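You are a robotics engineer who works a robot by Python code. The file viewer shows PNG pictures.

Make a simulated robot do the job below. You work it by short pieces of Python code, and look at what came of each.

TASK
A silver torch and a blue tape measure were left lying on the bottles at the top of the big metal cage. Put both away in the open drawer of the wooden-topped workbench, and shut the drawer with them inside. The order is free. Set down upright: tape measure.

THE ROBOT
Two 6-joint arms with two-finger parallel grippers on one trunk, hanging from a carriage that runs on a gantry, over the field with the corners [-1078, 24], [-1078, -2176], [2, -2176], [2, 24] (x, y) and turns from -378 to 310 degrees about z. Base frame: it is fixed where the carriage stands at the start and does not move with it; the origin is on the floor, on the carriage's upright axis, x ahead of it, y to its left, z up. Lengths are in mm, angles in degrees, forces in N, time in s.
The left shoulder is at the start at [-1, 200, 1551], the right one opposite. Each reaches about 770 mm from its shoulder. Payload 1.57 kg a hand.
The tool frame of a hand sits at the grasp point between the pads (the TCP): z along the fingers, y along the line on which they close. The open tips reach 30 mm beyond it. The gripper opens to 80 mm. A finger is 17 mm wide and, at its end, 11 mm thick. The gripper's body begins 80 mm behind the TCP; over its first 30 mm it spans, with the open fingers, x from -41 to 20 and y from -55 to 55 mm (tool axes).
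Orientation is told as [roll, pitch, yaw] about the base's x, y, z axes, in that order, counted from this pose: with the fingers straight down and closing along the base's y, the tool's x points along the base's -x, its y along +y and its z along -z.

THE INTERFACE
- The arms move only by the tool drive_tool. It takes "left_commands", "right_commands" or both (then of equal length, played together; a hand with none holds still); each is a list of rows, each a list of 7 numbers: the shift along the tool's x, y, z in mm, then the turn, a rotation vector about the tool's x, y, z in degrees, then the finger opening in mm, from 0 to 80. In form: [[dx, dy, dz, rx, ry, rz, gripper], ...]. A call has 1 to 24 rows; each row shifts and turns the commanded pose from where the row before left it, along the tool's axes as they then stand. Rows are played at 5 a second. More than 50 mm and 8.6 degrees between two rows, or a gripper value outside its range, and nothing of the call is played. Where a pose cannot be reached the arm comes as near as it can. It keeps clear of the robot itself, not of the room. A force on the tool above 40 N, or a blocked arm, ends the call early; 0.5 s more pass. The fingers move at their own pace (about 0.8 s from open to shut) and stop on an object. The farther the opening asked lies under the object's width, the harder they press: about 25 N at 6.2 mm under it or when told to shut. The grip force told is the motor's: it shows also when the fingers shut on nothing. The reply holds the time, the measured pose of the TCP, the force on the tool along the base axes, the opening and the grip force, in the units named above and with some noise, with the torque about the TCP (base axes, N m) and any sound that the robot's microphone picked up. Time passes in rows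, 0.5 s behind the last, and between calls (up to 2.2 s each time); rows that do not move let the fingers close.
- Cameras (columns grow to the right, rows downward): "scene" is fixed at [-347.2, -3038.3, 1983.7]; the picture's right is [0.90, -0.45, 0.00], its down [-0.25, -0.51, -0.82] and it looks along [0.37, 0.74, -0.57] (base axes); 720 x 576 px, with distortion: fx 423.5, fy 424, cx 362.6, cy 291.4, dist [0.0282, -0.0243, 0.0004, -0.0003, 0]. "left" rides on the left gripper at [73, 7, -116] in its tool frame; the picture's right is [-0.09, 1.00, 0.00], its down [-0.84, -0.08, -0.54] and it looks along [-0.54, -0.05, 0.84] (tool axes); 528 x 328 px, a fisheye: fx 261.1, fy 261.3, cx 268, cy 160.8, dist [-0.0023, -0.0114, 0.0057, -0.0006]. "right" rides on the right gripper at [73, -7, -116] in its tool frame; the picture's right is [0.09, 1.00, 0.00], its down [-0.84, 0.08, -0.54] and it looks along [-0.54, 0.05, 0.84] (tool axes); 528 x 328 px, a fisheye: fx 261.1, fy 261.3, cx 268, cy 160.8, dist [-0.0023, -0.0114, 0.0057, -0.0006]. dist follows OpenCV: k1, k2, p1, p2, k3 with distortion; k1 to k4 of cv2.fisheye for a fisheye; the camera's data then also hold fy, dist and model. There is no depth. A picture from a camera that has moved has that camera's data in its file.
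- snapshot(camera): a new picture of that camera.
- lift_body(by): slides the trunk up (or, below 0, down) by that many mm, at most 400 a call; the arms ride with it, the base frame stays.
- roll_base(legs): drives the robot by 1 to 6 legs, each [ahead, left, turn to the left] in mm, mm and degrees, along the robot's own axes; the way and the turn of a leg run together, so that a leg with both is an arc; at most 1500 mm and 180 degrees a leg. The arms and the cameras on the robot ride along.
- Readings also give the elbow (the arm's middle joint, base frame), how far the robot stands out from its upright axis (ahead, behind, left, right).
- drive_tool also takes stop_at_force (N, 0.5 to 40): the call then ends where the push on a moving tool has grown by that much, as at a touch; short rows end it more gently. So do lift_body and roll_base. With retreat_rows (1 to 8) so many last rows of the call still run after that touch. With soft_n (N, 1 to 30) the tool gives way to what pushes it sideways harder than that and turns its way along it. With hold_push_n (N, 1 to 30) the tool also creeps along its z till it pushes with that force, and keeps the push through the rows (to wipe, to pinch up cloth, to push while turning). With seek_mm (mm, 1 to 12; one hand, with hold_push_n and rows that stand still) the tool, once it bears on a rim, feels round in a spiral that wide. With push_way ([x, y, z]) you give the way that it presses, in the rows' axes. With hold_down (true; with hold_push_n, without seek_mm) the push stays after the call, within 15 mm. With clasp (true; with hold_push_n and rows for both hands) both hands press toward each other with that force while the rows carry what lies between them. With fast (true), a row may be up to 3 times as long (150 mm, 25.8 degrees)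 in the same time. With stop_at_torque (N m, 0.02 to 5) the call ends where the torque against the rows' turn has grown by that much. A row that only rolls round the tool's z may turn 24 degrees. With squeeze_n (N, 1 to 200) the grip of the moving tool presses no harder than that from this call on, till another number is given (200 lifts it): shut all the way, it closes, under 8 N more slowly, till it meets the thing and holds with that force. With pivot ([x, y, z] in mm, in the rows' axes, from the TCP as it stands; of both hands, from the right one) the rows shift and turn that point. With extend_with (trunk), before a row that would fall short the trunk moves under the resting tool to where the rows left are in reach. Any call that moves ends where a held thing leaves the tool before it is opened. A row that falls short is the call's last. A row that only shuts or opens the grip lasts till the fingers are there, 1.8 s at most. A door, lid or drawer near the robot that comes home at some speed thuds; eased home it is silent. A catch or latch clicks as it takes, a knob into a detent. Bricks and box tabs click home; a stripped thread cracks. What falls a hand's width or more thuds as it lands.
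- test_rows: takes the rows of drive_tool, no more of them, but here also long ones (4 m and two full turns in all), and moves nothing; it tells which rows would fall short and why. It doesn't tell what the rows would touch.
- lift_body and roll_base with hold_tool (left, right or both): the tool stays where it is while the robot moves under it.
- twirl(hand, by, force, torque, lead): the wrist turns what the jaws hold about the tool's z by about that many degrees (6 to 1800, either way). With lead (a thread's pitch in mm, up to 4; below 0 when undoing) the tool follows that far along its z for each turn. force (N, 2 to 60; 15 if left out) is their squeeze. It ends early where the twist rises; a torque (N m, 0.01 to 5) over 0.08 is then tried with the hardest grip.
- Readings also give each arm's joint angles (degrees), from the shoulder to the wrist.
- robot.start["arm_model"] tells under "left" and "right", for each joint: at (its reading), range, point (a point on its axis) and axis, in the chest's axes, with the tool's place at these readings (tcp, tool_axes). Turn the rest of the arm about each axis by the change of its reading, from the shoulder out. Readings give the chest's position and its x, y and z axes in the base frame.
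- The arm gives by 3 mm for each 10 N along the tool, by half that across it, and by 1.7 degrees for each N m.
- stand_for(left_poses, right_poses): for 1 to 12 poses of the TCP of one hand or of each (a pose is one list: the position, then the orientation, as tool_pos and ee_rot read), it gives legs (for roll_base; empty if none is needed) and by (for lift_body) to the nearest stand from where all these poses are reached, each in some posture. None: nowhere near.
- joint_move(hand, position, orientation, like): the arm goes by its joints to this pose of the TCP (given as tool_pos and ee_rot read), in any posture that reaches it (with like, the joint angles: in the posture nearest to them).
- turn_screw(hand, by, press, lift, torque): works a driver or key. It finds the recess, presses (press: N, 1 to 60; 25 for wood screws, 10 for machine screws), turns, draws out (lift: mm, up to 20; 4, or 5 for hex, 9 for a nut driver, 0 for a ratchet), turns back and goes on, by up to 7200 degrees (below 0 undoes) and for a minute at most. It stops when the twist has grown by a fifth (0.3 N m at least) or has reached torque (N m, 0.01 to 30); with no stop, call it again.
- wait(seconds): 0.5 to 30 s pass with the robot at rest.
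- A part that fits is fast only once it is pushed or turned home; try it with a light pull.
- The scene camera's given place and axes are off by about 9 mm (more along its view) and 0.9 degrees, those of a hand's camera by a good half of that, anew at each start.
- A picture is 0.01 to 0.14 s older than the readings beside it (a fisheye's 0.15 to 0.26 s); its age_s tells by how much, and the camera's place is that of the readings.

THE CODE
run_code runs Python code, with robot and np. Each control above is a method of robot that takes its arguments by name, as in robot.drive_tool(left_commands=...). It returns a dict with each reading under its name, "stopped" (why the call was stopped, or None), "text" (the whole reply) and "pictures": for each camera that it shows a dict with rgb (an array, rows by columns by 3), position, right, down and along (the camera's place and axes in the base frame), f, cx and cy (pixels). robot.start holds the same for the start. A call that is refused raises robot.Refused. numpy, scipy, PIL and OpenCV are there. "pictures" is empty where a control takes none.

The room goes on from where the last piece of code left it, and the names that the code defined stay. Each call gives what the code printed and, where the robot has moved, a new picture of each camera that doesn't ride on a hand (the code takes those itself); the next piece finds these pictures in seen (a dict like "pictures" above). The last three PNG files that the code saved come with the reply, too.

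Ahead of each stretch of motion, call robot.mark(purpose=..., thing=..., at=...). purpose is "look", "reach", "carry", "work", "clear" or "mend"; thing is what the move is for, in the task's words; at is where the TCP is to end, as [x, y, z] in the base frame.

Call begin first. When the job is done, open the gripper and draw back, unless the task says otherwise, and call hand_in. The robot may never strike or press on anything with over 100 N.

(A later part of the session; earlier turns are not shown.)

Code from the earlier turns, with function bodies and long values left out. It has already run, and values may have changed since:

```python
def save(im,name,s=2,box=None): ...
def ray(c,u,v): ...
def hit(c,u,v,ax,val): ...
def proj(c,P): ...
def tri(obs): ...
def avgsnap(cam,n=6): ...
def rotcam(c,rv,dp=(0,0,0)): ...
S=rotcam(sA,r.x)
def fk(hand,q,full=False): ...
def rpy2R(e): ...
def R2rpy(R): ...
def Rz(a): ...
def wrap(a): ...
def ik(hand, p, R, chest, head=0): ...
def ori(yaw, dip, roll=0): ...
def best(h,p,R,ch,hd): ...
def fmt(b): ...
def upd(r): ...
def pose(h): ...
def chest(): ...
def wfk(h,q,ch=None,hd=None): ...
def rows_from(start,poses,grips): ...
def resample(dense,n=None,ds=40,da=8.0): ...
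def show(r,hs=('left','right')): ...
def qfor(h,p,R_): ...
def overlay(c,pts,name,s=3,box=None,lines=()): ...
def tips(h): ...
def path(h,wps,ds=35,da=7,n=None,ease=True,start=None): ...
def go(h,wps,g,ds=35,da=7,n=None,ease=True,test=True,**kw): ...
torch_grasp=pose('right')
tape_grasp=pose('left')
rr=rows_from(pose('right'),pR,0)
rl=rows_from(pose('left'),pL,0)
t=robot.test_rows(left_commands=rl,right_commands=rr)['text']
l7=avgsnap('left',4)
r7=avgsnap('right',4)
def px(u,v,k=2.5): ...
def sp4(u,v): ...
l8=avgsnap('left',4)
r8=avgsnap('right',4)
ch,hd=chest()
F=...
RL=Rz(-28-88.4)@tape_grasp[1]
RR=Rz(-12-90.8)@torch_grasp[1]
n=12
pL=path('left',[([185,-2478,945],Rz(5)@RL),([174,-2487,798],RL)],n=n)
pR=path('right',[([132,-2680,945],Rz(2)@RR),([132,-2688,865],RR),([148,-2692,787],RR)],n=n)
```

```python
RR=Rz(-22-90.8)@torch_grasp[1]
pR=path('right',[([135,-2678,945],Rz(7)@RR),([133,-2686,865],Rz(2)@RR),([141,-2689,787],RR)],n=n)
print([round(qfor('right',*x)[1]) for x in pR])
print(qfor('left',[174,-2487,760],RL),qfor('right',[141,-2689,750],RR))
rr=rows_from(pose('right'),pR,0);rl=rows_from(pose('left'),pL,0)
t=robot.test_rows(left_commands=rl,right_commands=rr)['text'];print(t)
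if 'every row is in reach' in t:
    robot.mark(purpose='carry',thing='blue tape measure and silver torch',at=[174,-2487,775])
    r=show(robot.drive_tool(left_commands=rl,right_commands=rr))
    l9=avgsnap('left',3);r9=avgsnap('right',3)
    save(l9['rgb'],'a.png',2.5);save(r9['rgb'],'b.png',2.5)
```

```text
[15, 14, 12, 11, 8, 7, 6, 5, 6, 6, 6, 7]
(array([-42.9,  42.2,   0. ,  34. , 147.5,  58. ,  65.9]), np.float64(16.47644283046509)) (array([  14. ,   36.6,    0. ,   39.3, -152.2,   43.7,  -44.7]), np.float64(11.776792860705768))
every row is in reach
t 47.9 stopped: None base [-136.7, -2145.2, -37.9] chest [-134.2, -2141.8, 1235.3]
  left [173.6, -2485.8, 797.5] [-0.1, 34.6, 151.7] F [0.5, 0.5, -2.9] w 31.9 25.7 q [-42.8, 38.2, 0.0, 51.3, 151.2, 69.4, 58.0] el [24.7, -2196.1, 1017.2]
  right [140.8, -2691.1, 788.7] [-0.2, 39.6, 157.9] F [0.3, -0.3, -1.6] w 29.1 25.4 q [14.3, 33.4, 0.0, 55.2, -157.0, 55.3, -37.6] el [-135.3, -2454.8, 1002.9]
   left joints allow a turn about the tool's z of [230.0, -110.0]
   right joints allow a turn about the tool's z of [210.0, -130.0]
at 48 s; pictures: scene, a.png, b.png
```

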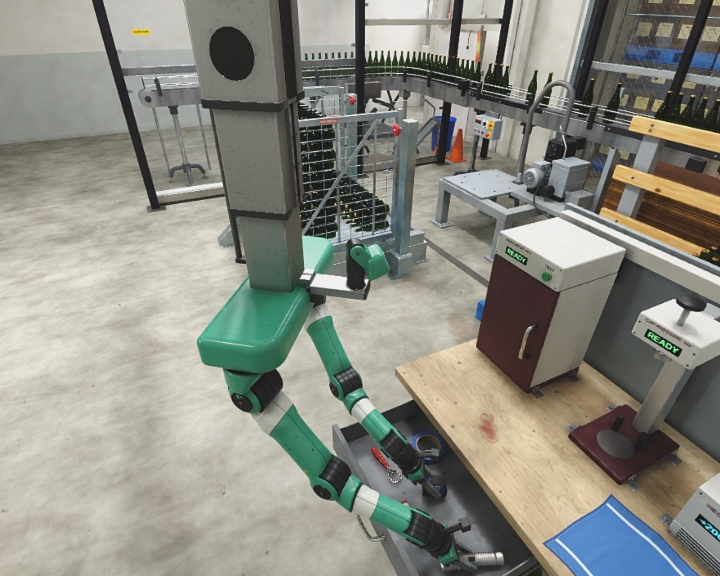

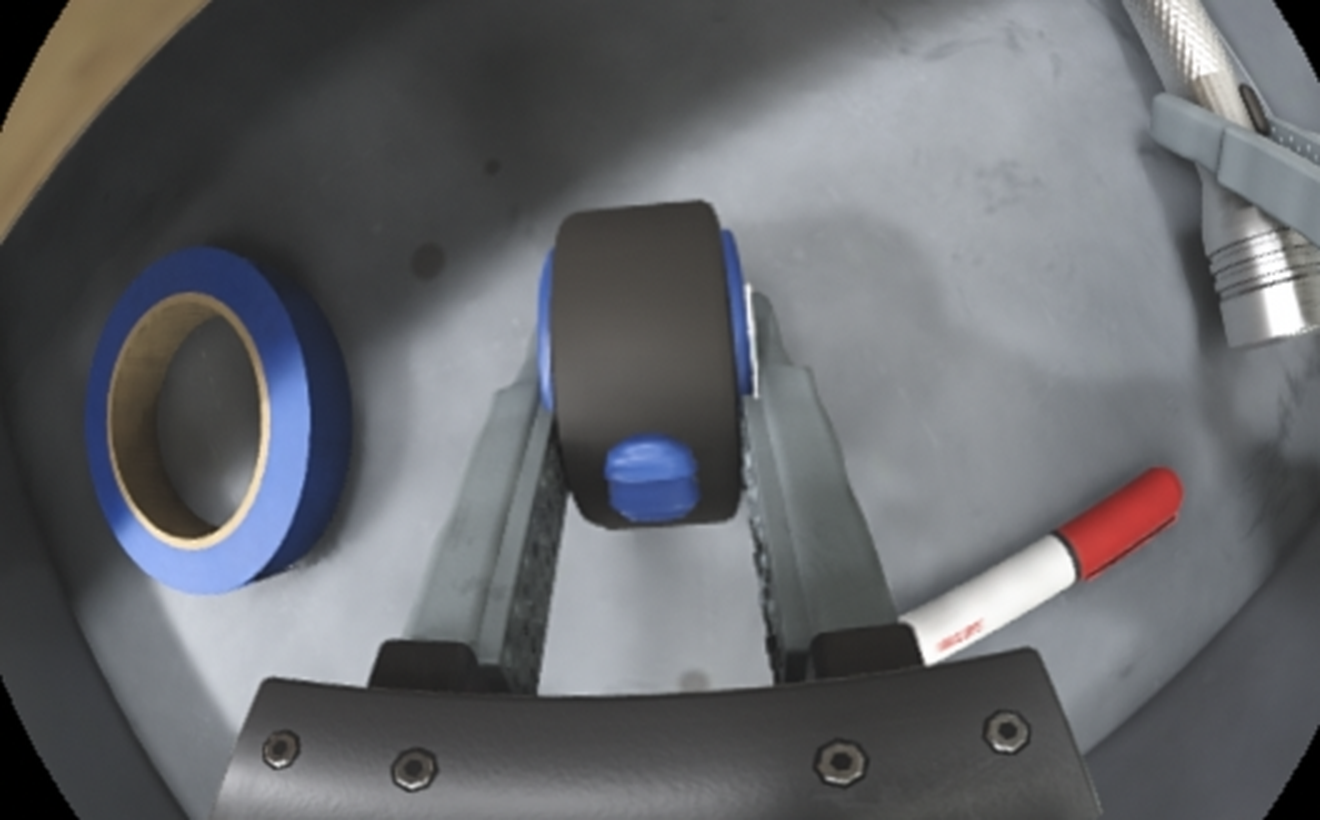

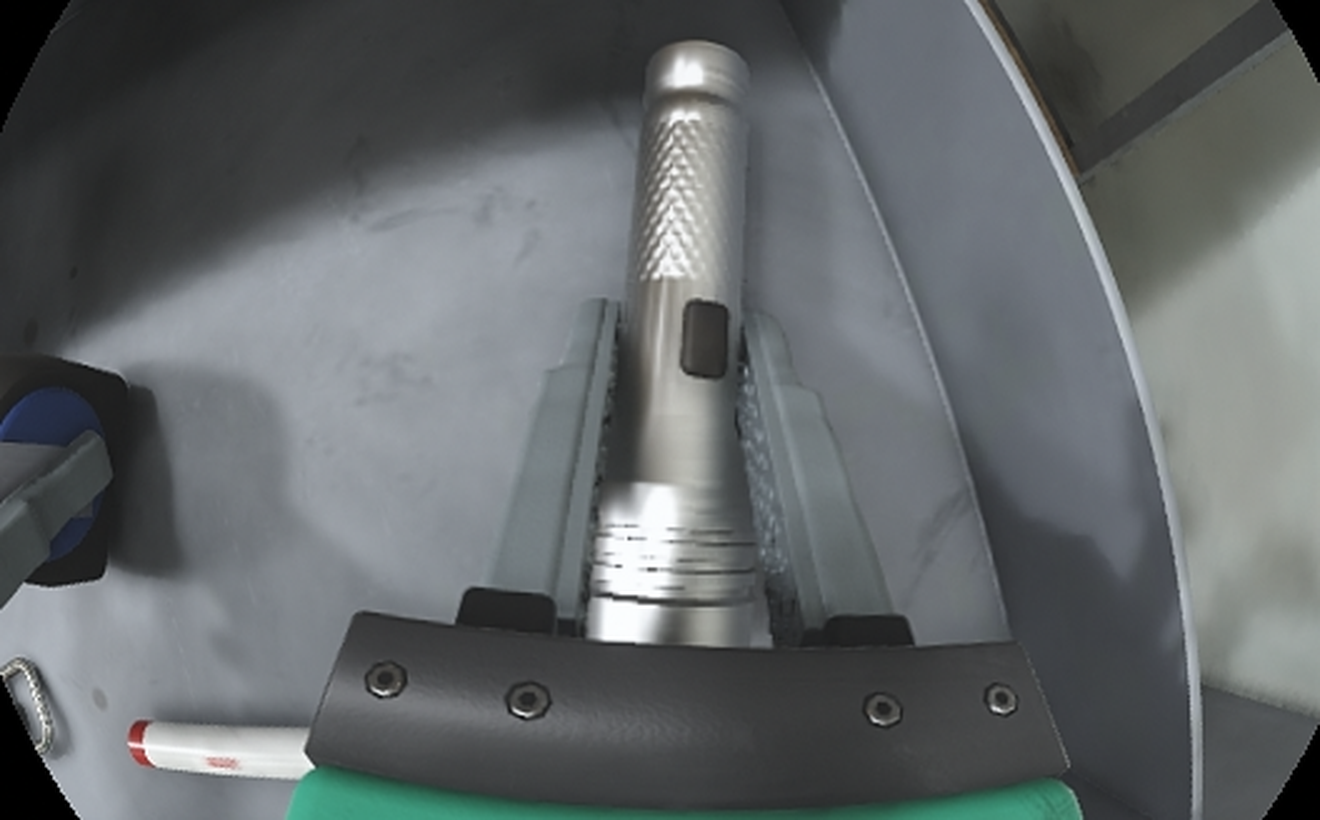

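```python
print(tri([(l9,*px(427,261)),(r8,*px(369,360)),(r9,*px(29,332))]),tri([(l9,*px(693,682)),(r8,*px(342,580)),(r9,*px(98,698))]),tri([(l9,*px(492,166)),(r9,*px(73,272))]))
robot.mark(purpose='carry',thing='blue tape measure',at=[174,-2486,775])
p,R_=pose('left')
r=go('left',[(p+[0,0,-36],R_)],0,ds=3,ease=False,stop_at_force=3)
print(r['text'])
```

```text
(array([  256.8, -2443.3,   735.8]), [4.8, 4.0, 2.2]) (array([   99.8, -2444.2,   734. ]), [3.8, 4.4, 0.6]) (array([  273.6, -2475. ,   734.9]), [3.5, 3.5])
t 49.5 stopped: stopped in row 5 (left hand): the force on the tool changed by as much as was asked; the commanded pose now lies on the row's line, as far along as the tool got base [-136.7, -2145.2, -37.9] chest [-134.1, -2141.8, 1235.3]
  left [174.2, -2488.3, 788.9] [-0.1, 34.6, 151.7] F [0.9, -0.8, -1.9] w 31.9 24.7 q [-42.7, 39.0, 0.0, 47.7, 150.6, 66.8, 59.3] el [24.7, -2198.6, 1018.8]
   left joints allow a turn about the tool's z of [230.0, -110.0]
   stopped in row 5 (left hand) the force on the tool changed by as much as was asked; the commanded pose now lies on the row's line, as far along as the tool got
t: 49.5
left_tool_pos: [174.2, -2488.3, 788.9]
left_ee_rot: [-0.1, 34.6, 151.7]
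left_ft_force: [0.9, -0.8, -1.9]
left_torque: [-0.01, 0.01, 0.03]
left_grip_width: 31.9
left_gripper_force: 24.7
left_joint angles: [-42.7, 39.0, 0.0, 47.7, 150.6, 66.8, 59.3]
left_elbow: [24.7, -2198.6, 1018.8]
right_tool_pos: [141.0, -2691.4, 788.9]
right_ee_rot: [-0.2, 39.6, 157.9]
right_ft_force: [-0.2, -0.3, -1.8]
right_torque: [-0.02, 0.02, -0.03]
right_grip_width: 29.1
right_gripper_force: 25.4
right_joint angles: [14.3, 33.5, 0.0, 55.1, -157.0, 55.3, -37.7]
right_elbow: [-135.3, -2454.8, 1002.9]
left joints allow a turn about the tool's z of: [230.0, -110.0]
trunk travel left (down, up): [-235.0, 401.0]
robot x, y, heading: [-136.7, -2145.2, -37.9]
stands out: [585.0, 94.0, 289.0, 356.0]
chest position: [-134.1, -2141.8, 1235.3]
chest axes: [[0.7902, -0.6128, -0.0002], [0.6128, 0.7902, 0.0001], [0.0001, -0.0002, 1.0]]
stopped in row 5 (left hand): the force on the tool changed by as much as was asked; the commanded pose now lies on the row's line, as far along as the tool got
at 49 s; pictures: scene
```

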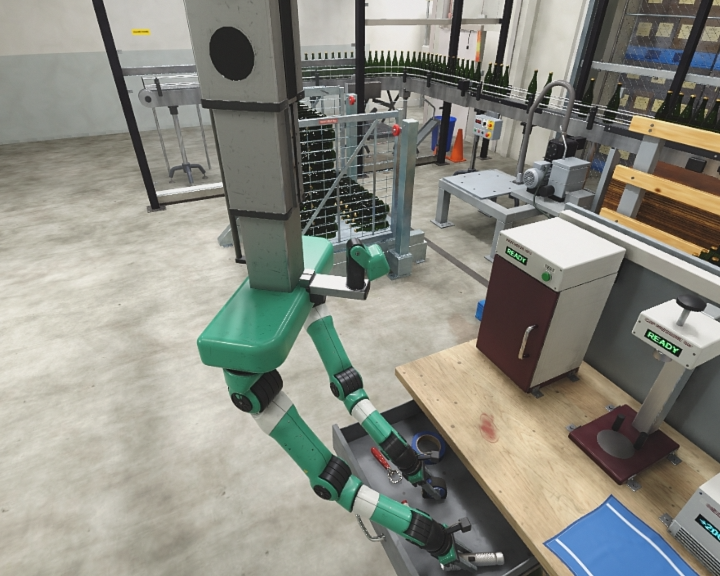

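```python
l10=avgsnap('left',4);r10=avgsnap('right',5)
def gam(im,g=.6): return 255*(np.asarray(im)/255.)**g
A=np.hstack([gam(r9['rgb'])[120:270,0:100],gam(r10['rgb'])[120:270,0:100]]);save(A,'a.png',7)
save(l10['rgb'],'b.png',2.5)
r=show(robot.wait(seconds=0.6))
```

```text
t 50.1 stopped: None base [-136.7, -2145.2, -37.9] chest [-134.1, -2141.8, 1235.3]
  left [174.1, -2488.2, 788.9] [-0.1, 34.6, 151.7] F [-0.2, -1.3, -2.8] w 31.9 25.0 q [-42.7, 39.0, 0.0, 47.6, 150.7, 66.8, 59.3] el [24.7, -2198.6, 1018.8]
  right [140.9, -2691.3, 788.8] [-0.2, 39.6, 157.9] F [-0.7, 1.0, -2.3] w 29.1 25.0 q [14.3, 33.5, 0.0, 55.1, -157.0, 55.3, -37.7] el [-135.3, -2454.8, 1002.9]
   left_mean force [-0.06, -0.08, -2.34]
   right_mean force [0.0, 0.15, -2.08]
at 50 s; pictures: scene, a.png, b.png
```

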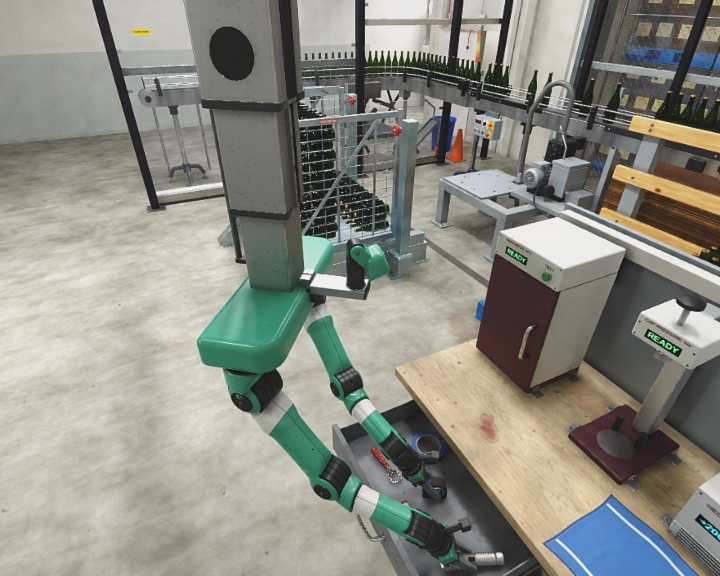

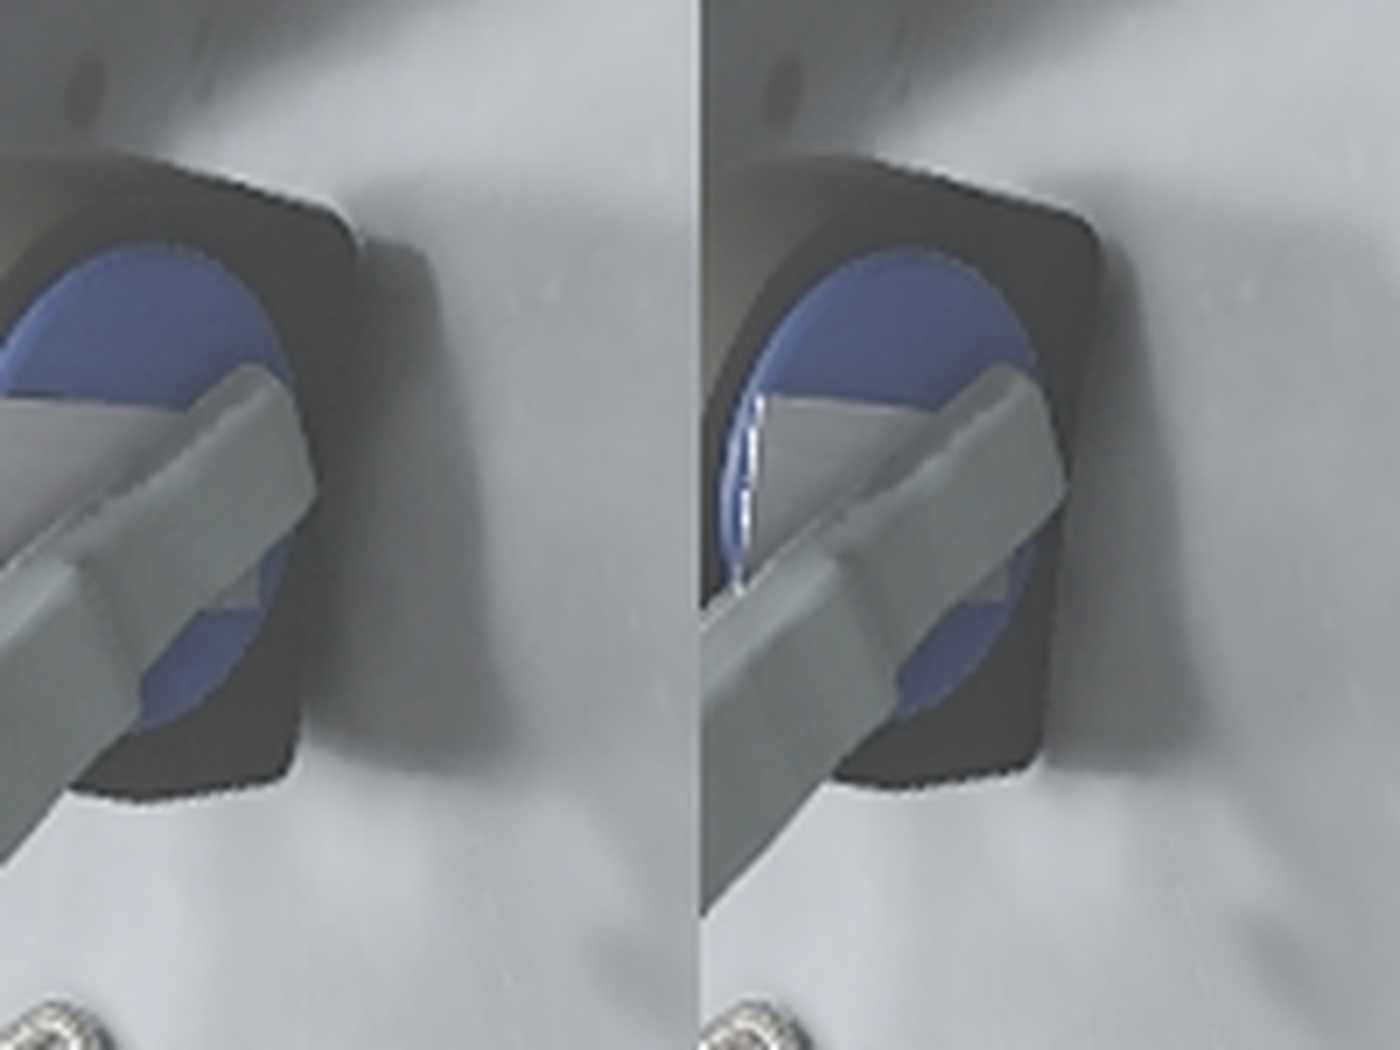

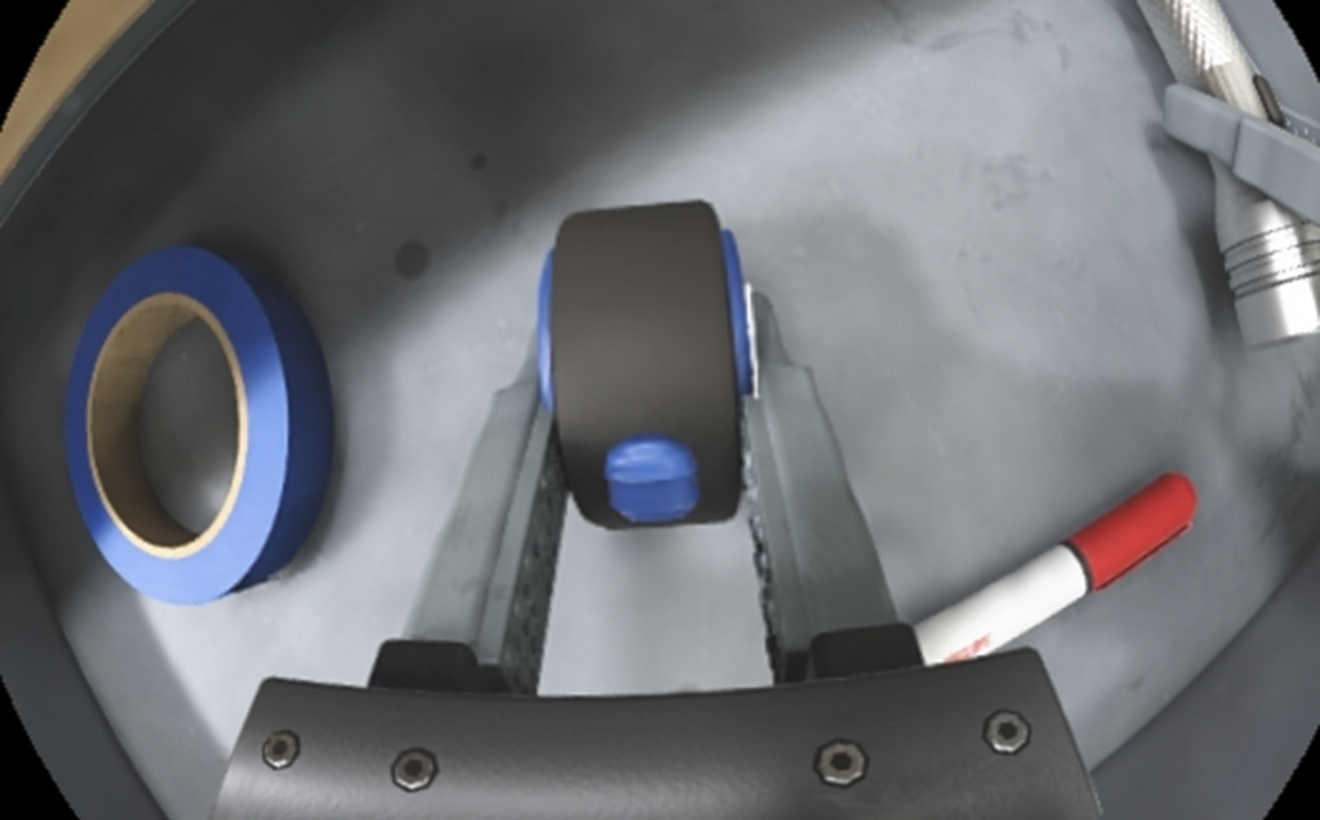

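```python
robot.mark(purpose='clear',thing='blue tape measure',at=[174,-2488,789])
r=show(robot.drive_tool(left_commands=[[0,0,0,0,0,0,40],[0,0,0,0,0,0,70]]),('left',))
robot.mark(purpose='carry',thing='silver torch',at=[141,-2691,777])
p,R_=pose('right')
r=go('right',[(p+[0,0,-22],R_)],0,ds=2,ease=False,stop_at_force=3)
l11=avgsnap('left',4);r11=avgsnap('right',4)
save(l11['rgb'],'a.png',2.5);save(r11['rgb'],'b.png',2.5)
```

```text
t 51.8 stopped: None base [-136.7, -2145.2, -37.9] chest [-134.0, -2141.9, 1235.4]
  left [173.7, -2488.4, 788.8] [-0.1, 34.6, 151.7] F [0.5, -0.7, 0.4] w 69.9 0.1 q [-42.8, 38.9, 0.0, 47.7, 150.6, 66.8, 59.4] el [24.7, -2198.6, 1018.8]
   left_mean force [-0.01, -0.13, -0.47]
   right_mean force [0.2, -0.18, -2.01]
   left joints allow a turn about the tool's z of [230.0, -110.0]
t 54.0 stopped: stopped in row 8 (right hand): the force on the tool changed by as much as was asked; the commanded pose now lies on the row's line, as far along as the tool got base [-136.7, -2145.2, -37.9] chest [-134.0, -2141.9, 1235.3]
  right [140.5, -2693.1, 780.1] [-0.2, 39.8, 157.9] F [-0.7, 0.4, -3.0] w 29.1 24.7 q [14.4, 34.0, 0.0, 51.7, -155.9, 52.5, -39.2] el [-135.7, -2458.0, 1003.4]
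   right joints allow a turn about the tool's z of [210.0, -130.0]
   stopped in row 8 (right hand) the force on the tool changed by as much as was asked; the commanded pose now lies on the row's line, as far along as the tool got
at 54 s; pictures: scene, a.png, b.png
```

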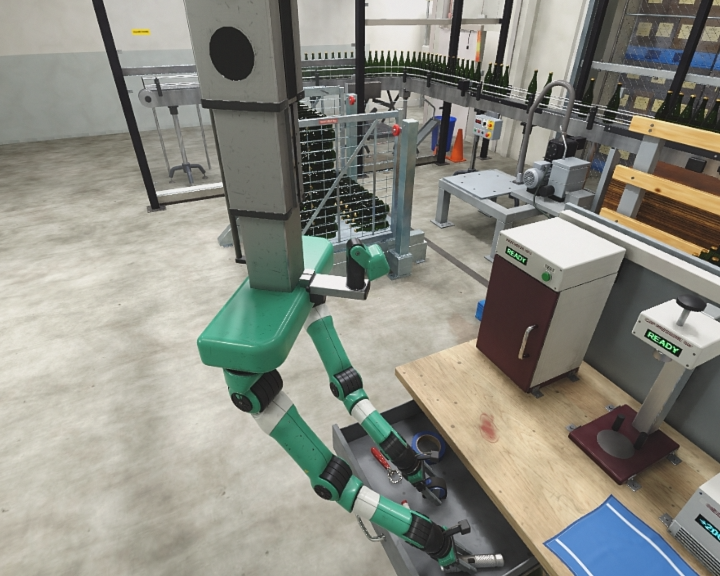

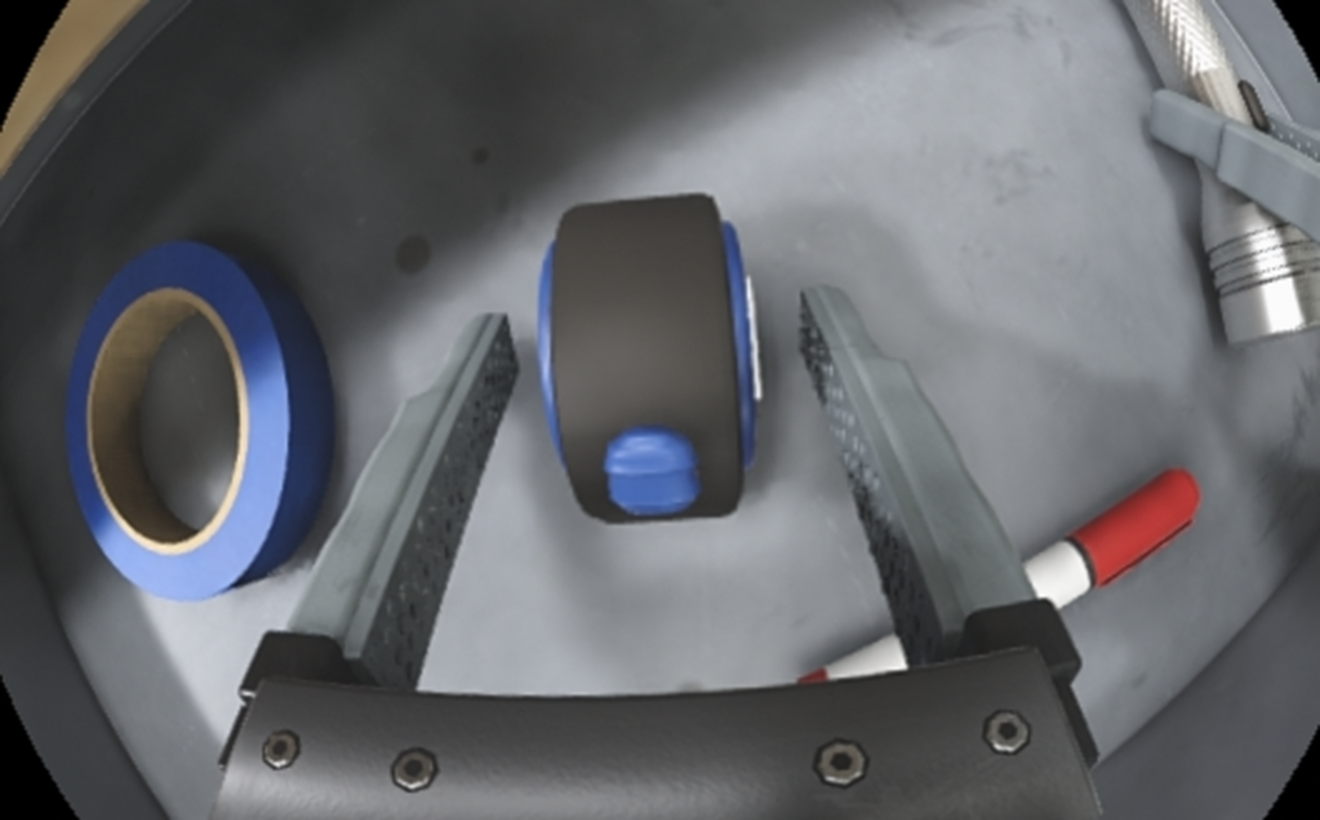

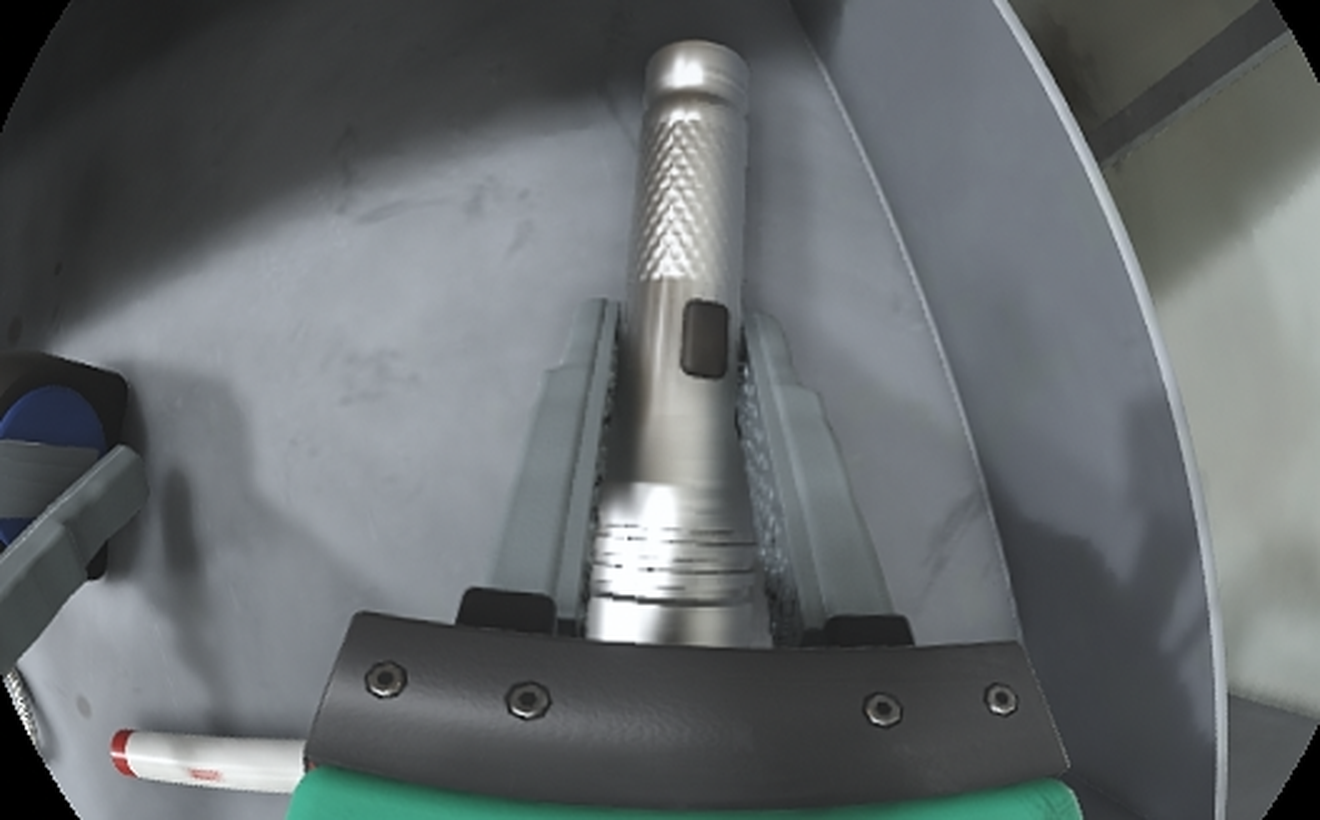

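```python
robot.mark(purpose='clear',thing='silver torch',at=[140,-2693,780])
r=show(robot.drive_tool(right_commands=[[0,0,0,0,0,0,35],[0,0,0,0,0,0,54]]),('right',))
r12=avgsnap('right',3);save(r12['rgb'],'a.png',2)
ch,hd=chest()
for y in(-2610,-2640):
  for yaw in(0,10):
    print(y,yaw,[fmt(best('right',[x,y,z],ori(yaw,35,180),ch,hd)) for x,z in((-85,900),(-85,815),(80,815),(275,815))])
print([fmt(best('left',p,ori(-28,d,180),ch,hd)) for p,d in(([130,-2460,900],55),([120,-2440,980],50),([140,-2440,1000],48))])
```

```text
t 55.6 stopped: None base [-136.7, -2145.2, -37.9] chest [-134.0, -2142.0, 1235.4]
  right [139.6, -2690.3, 778.2] [-0.1, 39.5, 158.0] F [0.2, 0.0, -0.2] w 53.8 0.0 q [14.3, 33.8, 0.0, 52.2, -156.4, 53.1, -38.7] el [-136.7, -2457.2, 1003.3]
   left_mean force [0.08, 0.28, -0.12]
   right_mean force [0.07, -0.05, -0.36]
   right joints allow a turn about the tool's z of [210.0, -130.0]
-2610 0 ['  54   11    0  108 -121  108  -67 m7', '  54    8    0   92 -124   97  -84 m18', '  26   15    0   82 -130   73  -69 m34', 'none']
-2610 10 ['  54   16    0  100 -119  114  -73 m1', '  54   14    0   83 -124  103  -91 m12', '  28   21    0   72 -126   80  -79 m35', 'none']
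-2640 0 ['  54   16    0  101 -121  107  -69 m8', '  54   14    0   83 -125   96  -85 m19', '  28   20    0   73 -128   73  -73 m36', 'none']
-2640 10 ['  54   22    0   92 -120  112  -76 m3', '  54   20    0   73 -125  101  -94 m14', '  29   27    0   62 -125   79  -84 m36', 'none']
[' -48   33    0   86  151   98   49 m13', ' -52   35    0  101  143  110   40 m5', ' -49   36    0  103  142  110   37 m5']
at 56 s; pictures: scene, a.png
```

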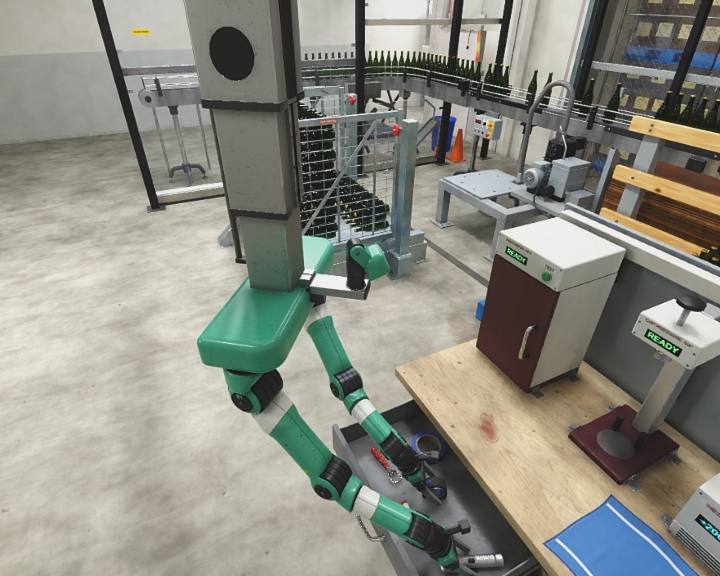

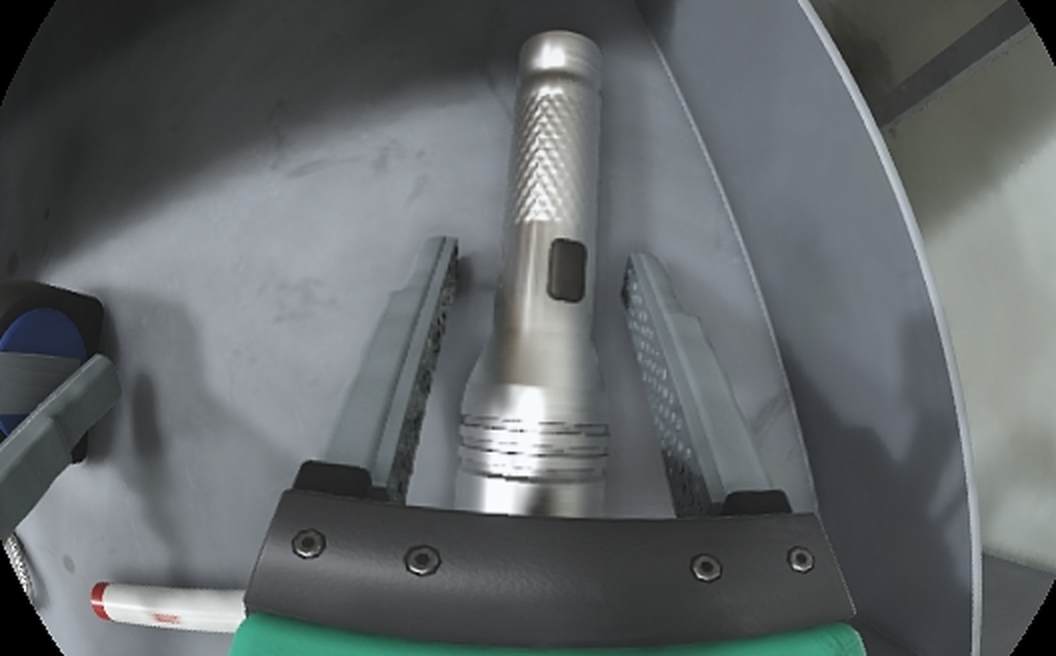

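```python
Rp=ori(-12,35,180)
print([fmt(best('right',[x,-2595,z],Rp,ch,hd)) for x,z in((-85,905),(-90,815),(80,815),(240,815),(280,815))])
n=18
p,R_=pose('right')
pR=path('right',[(p+[-8,3,65],R_),([70,-2660,912],ori(-17,44,180)),([-70,-2605,908],ori(-12,36,180)),([-100,-2596,860],Rp),([-92,-2595,815],Rp)],n=n)
p,R_=pose('left')
pL=path('left',[(p+[-14,7,75],R_),([135,-2450,990],ori(-28,50,180))],n=10);pL+= [pL[-1]]*(n-10)
g=[54 if x[0][2]<880 and i<9 else 0 for i,x in enumerate(pR)]
for x,gg in zip(pR,g): print(x[0],gg,round(qfor('right',*x)[1]))
rr=rows_from(pose('right'),pR,g);rl=rows_from(pose('left'),pL,70)
t=robot.test_rows(left_commands=rl,right_commands=rr)['text'];print(t)
if 'every row is in reach' in t:
    robot.mark(purpose='reach',thing='drawer',at=[-92,-2595,815])
    r=show(robot.drive_tool(left_commands=rl,right_commands=rr))
    l13=avgsnap('left',3);r13=avgsnap('right',3)
    save(l13['rgb'],'a.png',2.5);save(r13['rgb'],'b.png',2.5)
```

```text
['  54    2    0  121 -125  101  -57 m14', '  55   -2    0  104 -126   89  -76 m26', '  21    6    0   94 -138   63  -54 m26', '   1   28    0   60 -146   42  -43 m18', '  -2   38    0   42 -143   33  -47 m21']
[  139.  -2690.1   795.8] 54 6
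[  137.1 -2689.4   813.5] 54 5
[  134.2 -2688.3   831.4] 54 5
[  129.8 -2686.6   849.5] 54 5
[  119.2 -2681.9   871.3] 54 7
[  101.8 -2674.    893.9] 0 9
[   80.1 -2664.3   909.8] 0 12
[   57.  -2654.6   912. ] 0 16
[   28.6 -2642.8   911.7] 0 20
[   -2.4 -2630.3   911.1] 0 22
[  -32.  -2618.7   910.2] 0 19
[  -56.7 -2609.5   909. ] 0 17
[  -74.8 -2603.5   906.3] 0 15
[  -90.6 -2599.    888.4] 0 15
[  -99.4 -2596.4   866.1] 0 17
[  -99.7 -2595.6   848.5] 0 19
[  -97.6 -2595.2   831.8] 0 22
[  -92. -2595.   815.] 0 25
every row is in reach
t 59.7 stopped: None base [-136.7, -2145.2, -37.9] chest [-134.0, -2142.0, 1235.4]
  left [136.2, -2450.8, 989.9] [0.2, 40.1, 152.2] F [0.4, -0.1, 0.3] w 69.9 0.2 q [-49.3, 37.5, 0.0, 98.6, 144.3, 108.7, 39.0] el [-2.7, -2192.7, 1016.0]
  right [-92.3, -2593.8, 812.9] [0.2, 54.9, 168.4] F [0.1, -0.4, -0.1] w 0.2 20.1 q [55.8, -2.7, 0.0, 103.2, -125.9, 89.3, -76.8] el [-258.8, -2319.3, 926.0]
   left joints allow a turn about the tool's z of [210.0, -130.0]
   right joints allow a turn about the tool's z of [240.0, -90.0]
at 60 s; pictures: scene, a.png, b.png
```

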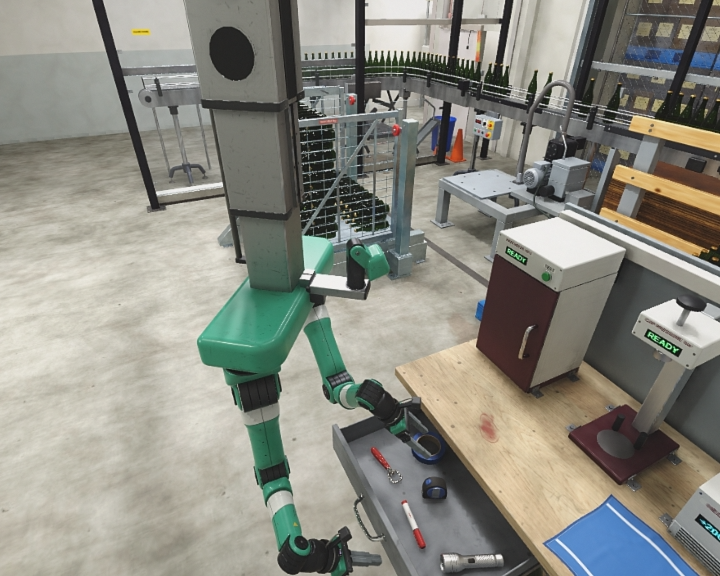

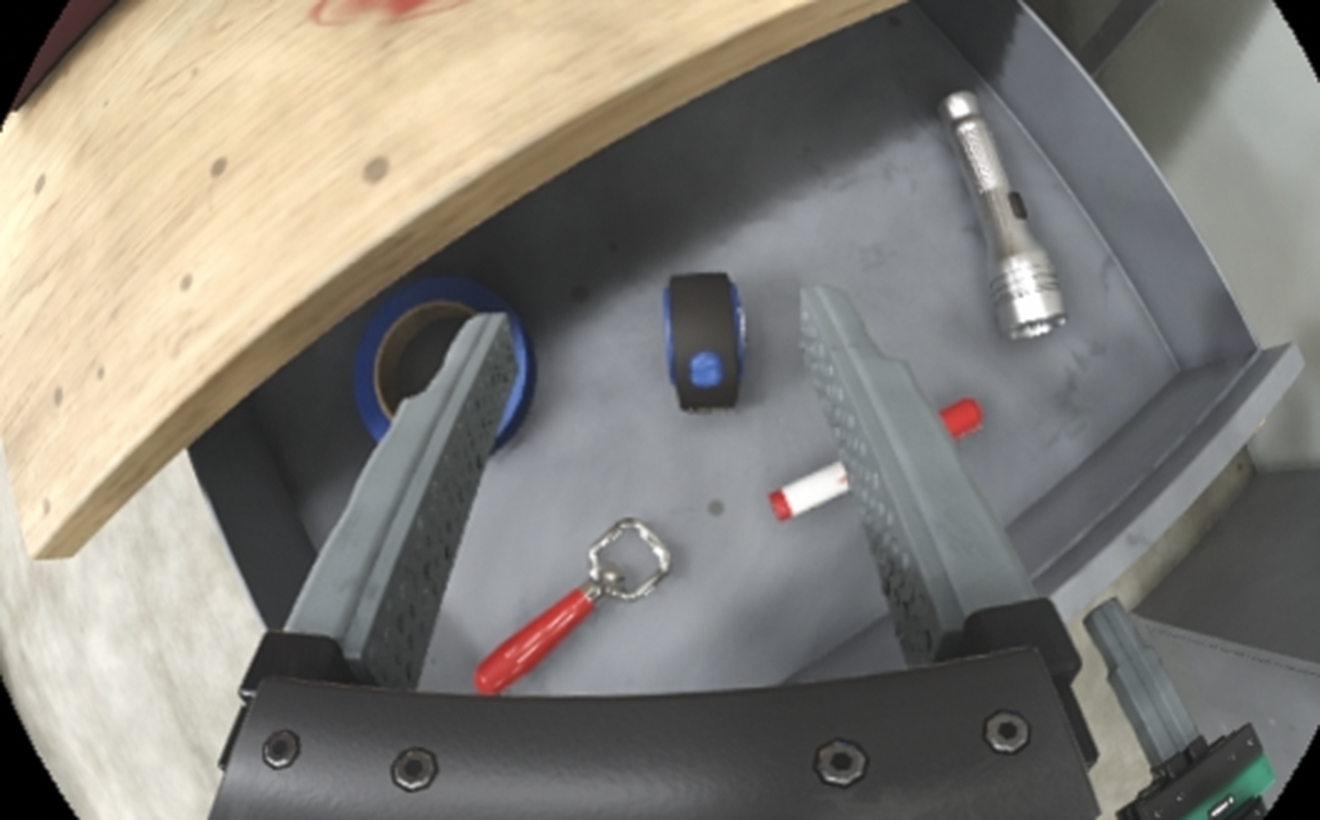

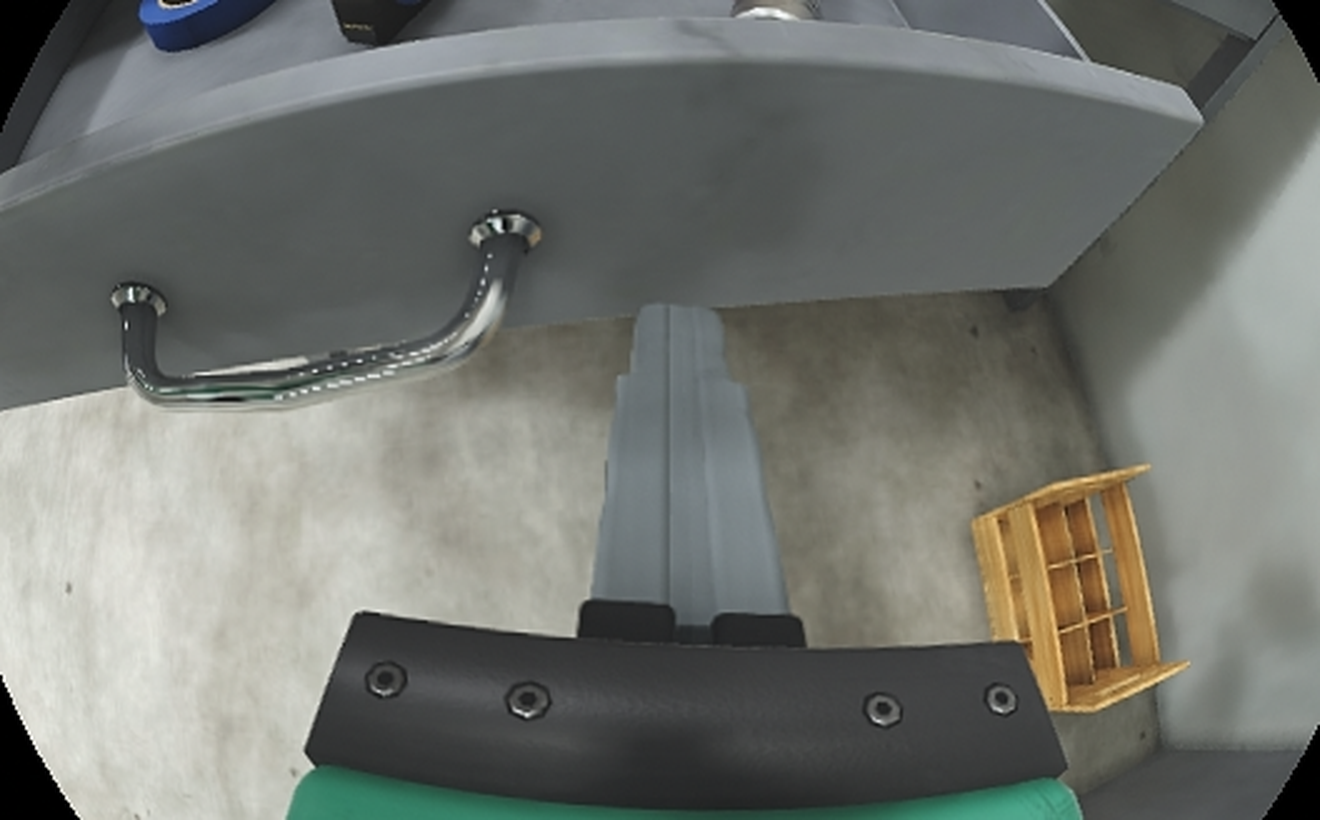

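```python
print(tri([(r13,*px(506,229)),(S,*sp4(293,788))]),tri([(r13,*px(139,299)),(S,*sp4(209,627))]),tri([(r13,*px(1202,121)),(l13,*px(1304,368))]))
p,R_=pose('right')
st=[10,9,6,5,5,6,8,10,12,14,16,17,17,17,17,17,17,17,16,14,12,10,8,6]
xs=p[0]+np.cumsum(st);print(xs[-1])
ps=[(np.array([x,-2596,814.]),R_) for x in xs]
rows=rows_from((p,R_),ps,0)
t=robot.test_rows(right_commands=rows)['text'];print(t)
if 'every row is in reach' in t:
    robot.mark(purpose='work',thing='drawer',at=[240,-2596,814])
    r=show(robot.drive_tool(right_commands=rows))
    l14=avgsnap('left',3);r14=avgsnap('right',3)
    save(l14['rgb'],'a.png',2.5);save(gam(r14['rgb'],.8),'b.png',2.5)
```

```text
(array([  -44.4, -2558.1,   817.1]), [5.5, 5.5]) (array([  -29.1, -2419.7,   785.5]), [7.8, 7.8]) (array([  -30.4, -2783.7,   850.1]), [3.0, 3.0])
193.7
every row is in reach
t 65.0 stopped: None base [-136.7, -2145.2, -37.9] chest [-134.5, -2141.9, 1235.3]
  left [137.0, -2449.2, 989.7] [0.2, 40.1, 152.2] F [0.4, -0.1, 0.9] w 69.9 0.2 q [-49.3, 37.5, 0.0, 98.5, 144.3, 108.7, 39.1] el [0.2, -2194.9, 1014.4]
  right [193.3, -2596.9, 815.8] [0.5, 54.6, 168.4] F [-3.0, -0.3, -3.5] w 0.2 19.5 q [5.9, 21.1, 0.0, 72.5, -145.5, 49.0, -44.3] el [-153.6, -2394.7, 963.6]
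   right joints allow a turn about the tool's z of [210.0, -120.0]
at 65 s; pictures: scene, a.png, b.png
```

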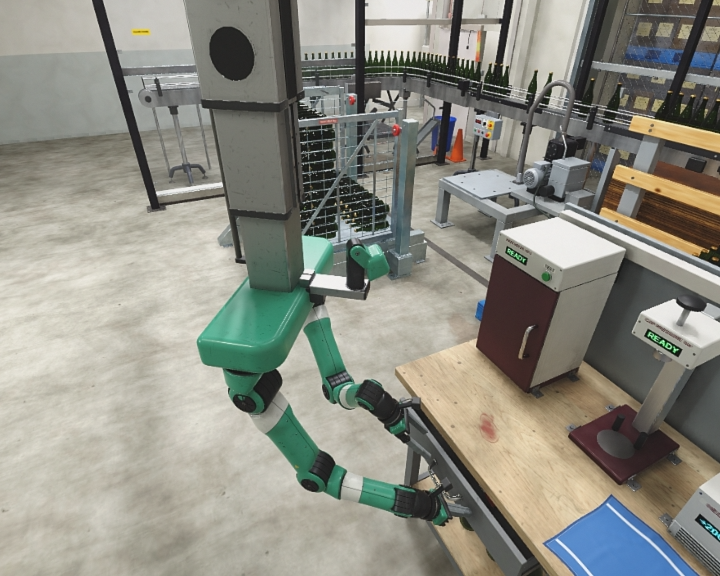

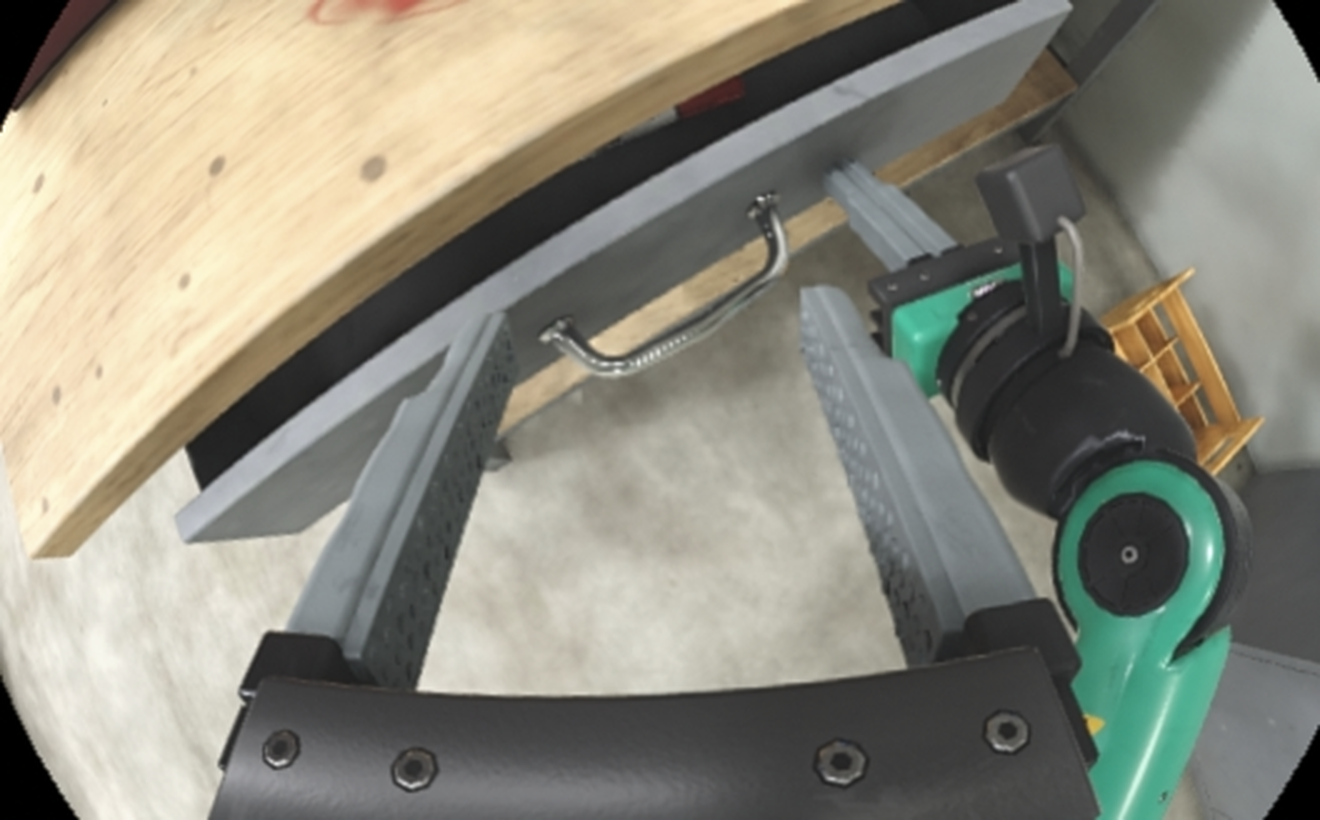

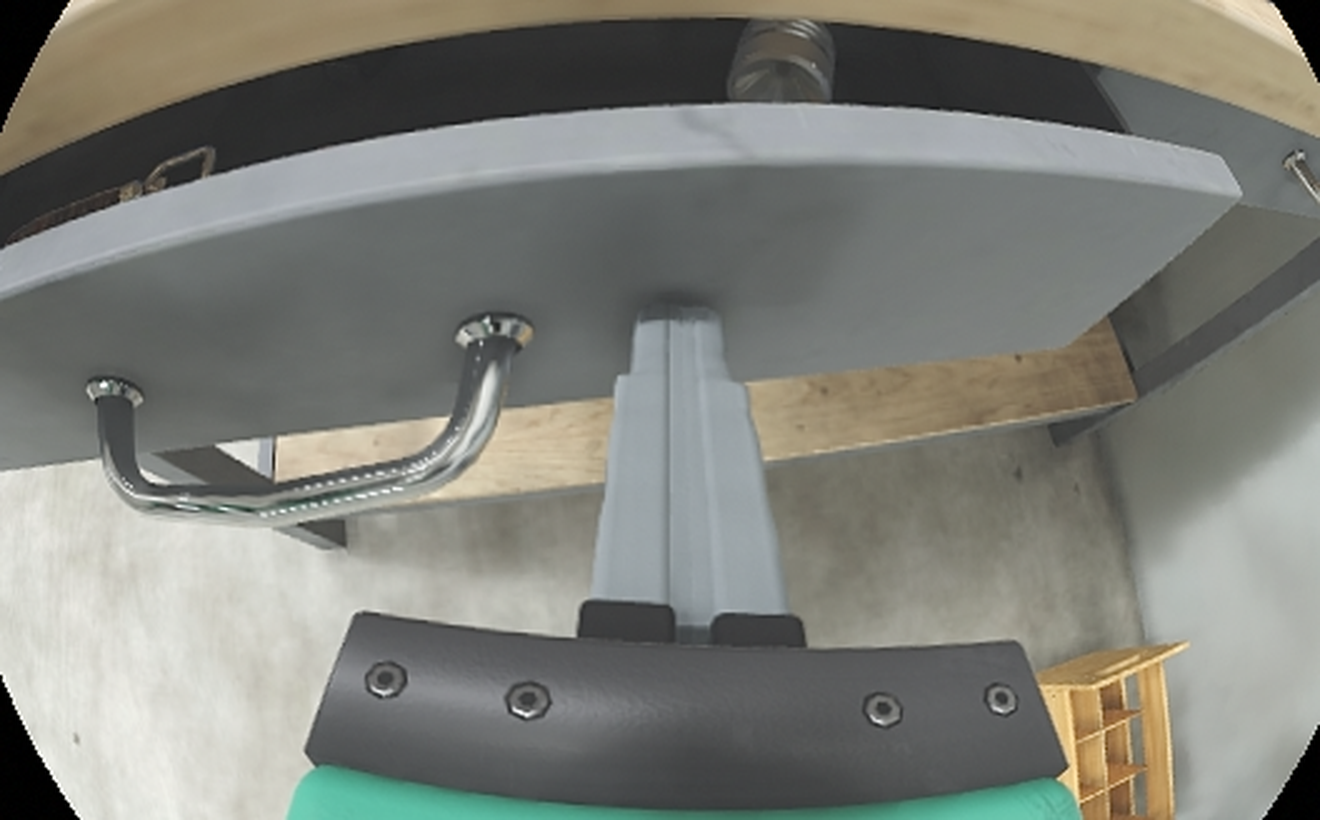

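```python
zb=hit(r14,*px(1068,346),0,223)[2];print(zb,hit(r14,*px(1245,204),2,zb),hit(r14,*px(1315,216),2,zb))
p,R_=pose('right')
rows=rows_from((p,R_),[(p+[4.5*i,0,0],R_) for i in range(1,23)],0)
t=robot.test_rows(right_commands=rows)['text'];print(t)
r=show(robot.drive_tool(right_commands=rows,stop_at_force=12),('right',))
l15=avgsnap('left',3);r15=avgsnap('right',3)
save(l15['rgb'],'a.png',2.5);save(gam(r15['rgb'],.8),'b.png',2.5)
```

```text
746.5634938430754 [  311.3 -3008.6   746.6] [  312.1 -3138.    746.6]
every row is in reach
t 70.2 stopped: stopped in row 22 (right hand): the force on the tool changed by as much as was asked; the commanded pose now lies on the row's line, as far along as the tool got base [-136.6, -2145.2, -37.9] chest [-135.8, -2143.2, 1234.3]
  right [288.0, -2598.9, 818.7] [0.4, 54.7, 168.4] F [-7.4, 1.0, 2.0] w 0.2 19.6 q [-2.4, 42.1, 0.0, 34.9, -140.3, 30.8, -49.8] el [-71.3, -2432.0, 1031.0]
   right joints allow a turn about the tool's z of [220.0, -120.0]
   heard click
   stopped in row 22 (right hand) the force on the tool changed by as much as was asked; the commanded pose now lies on the row's line, as far along as the tool got
at 70 s; pictures: scene, a.png, b.png
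```

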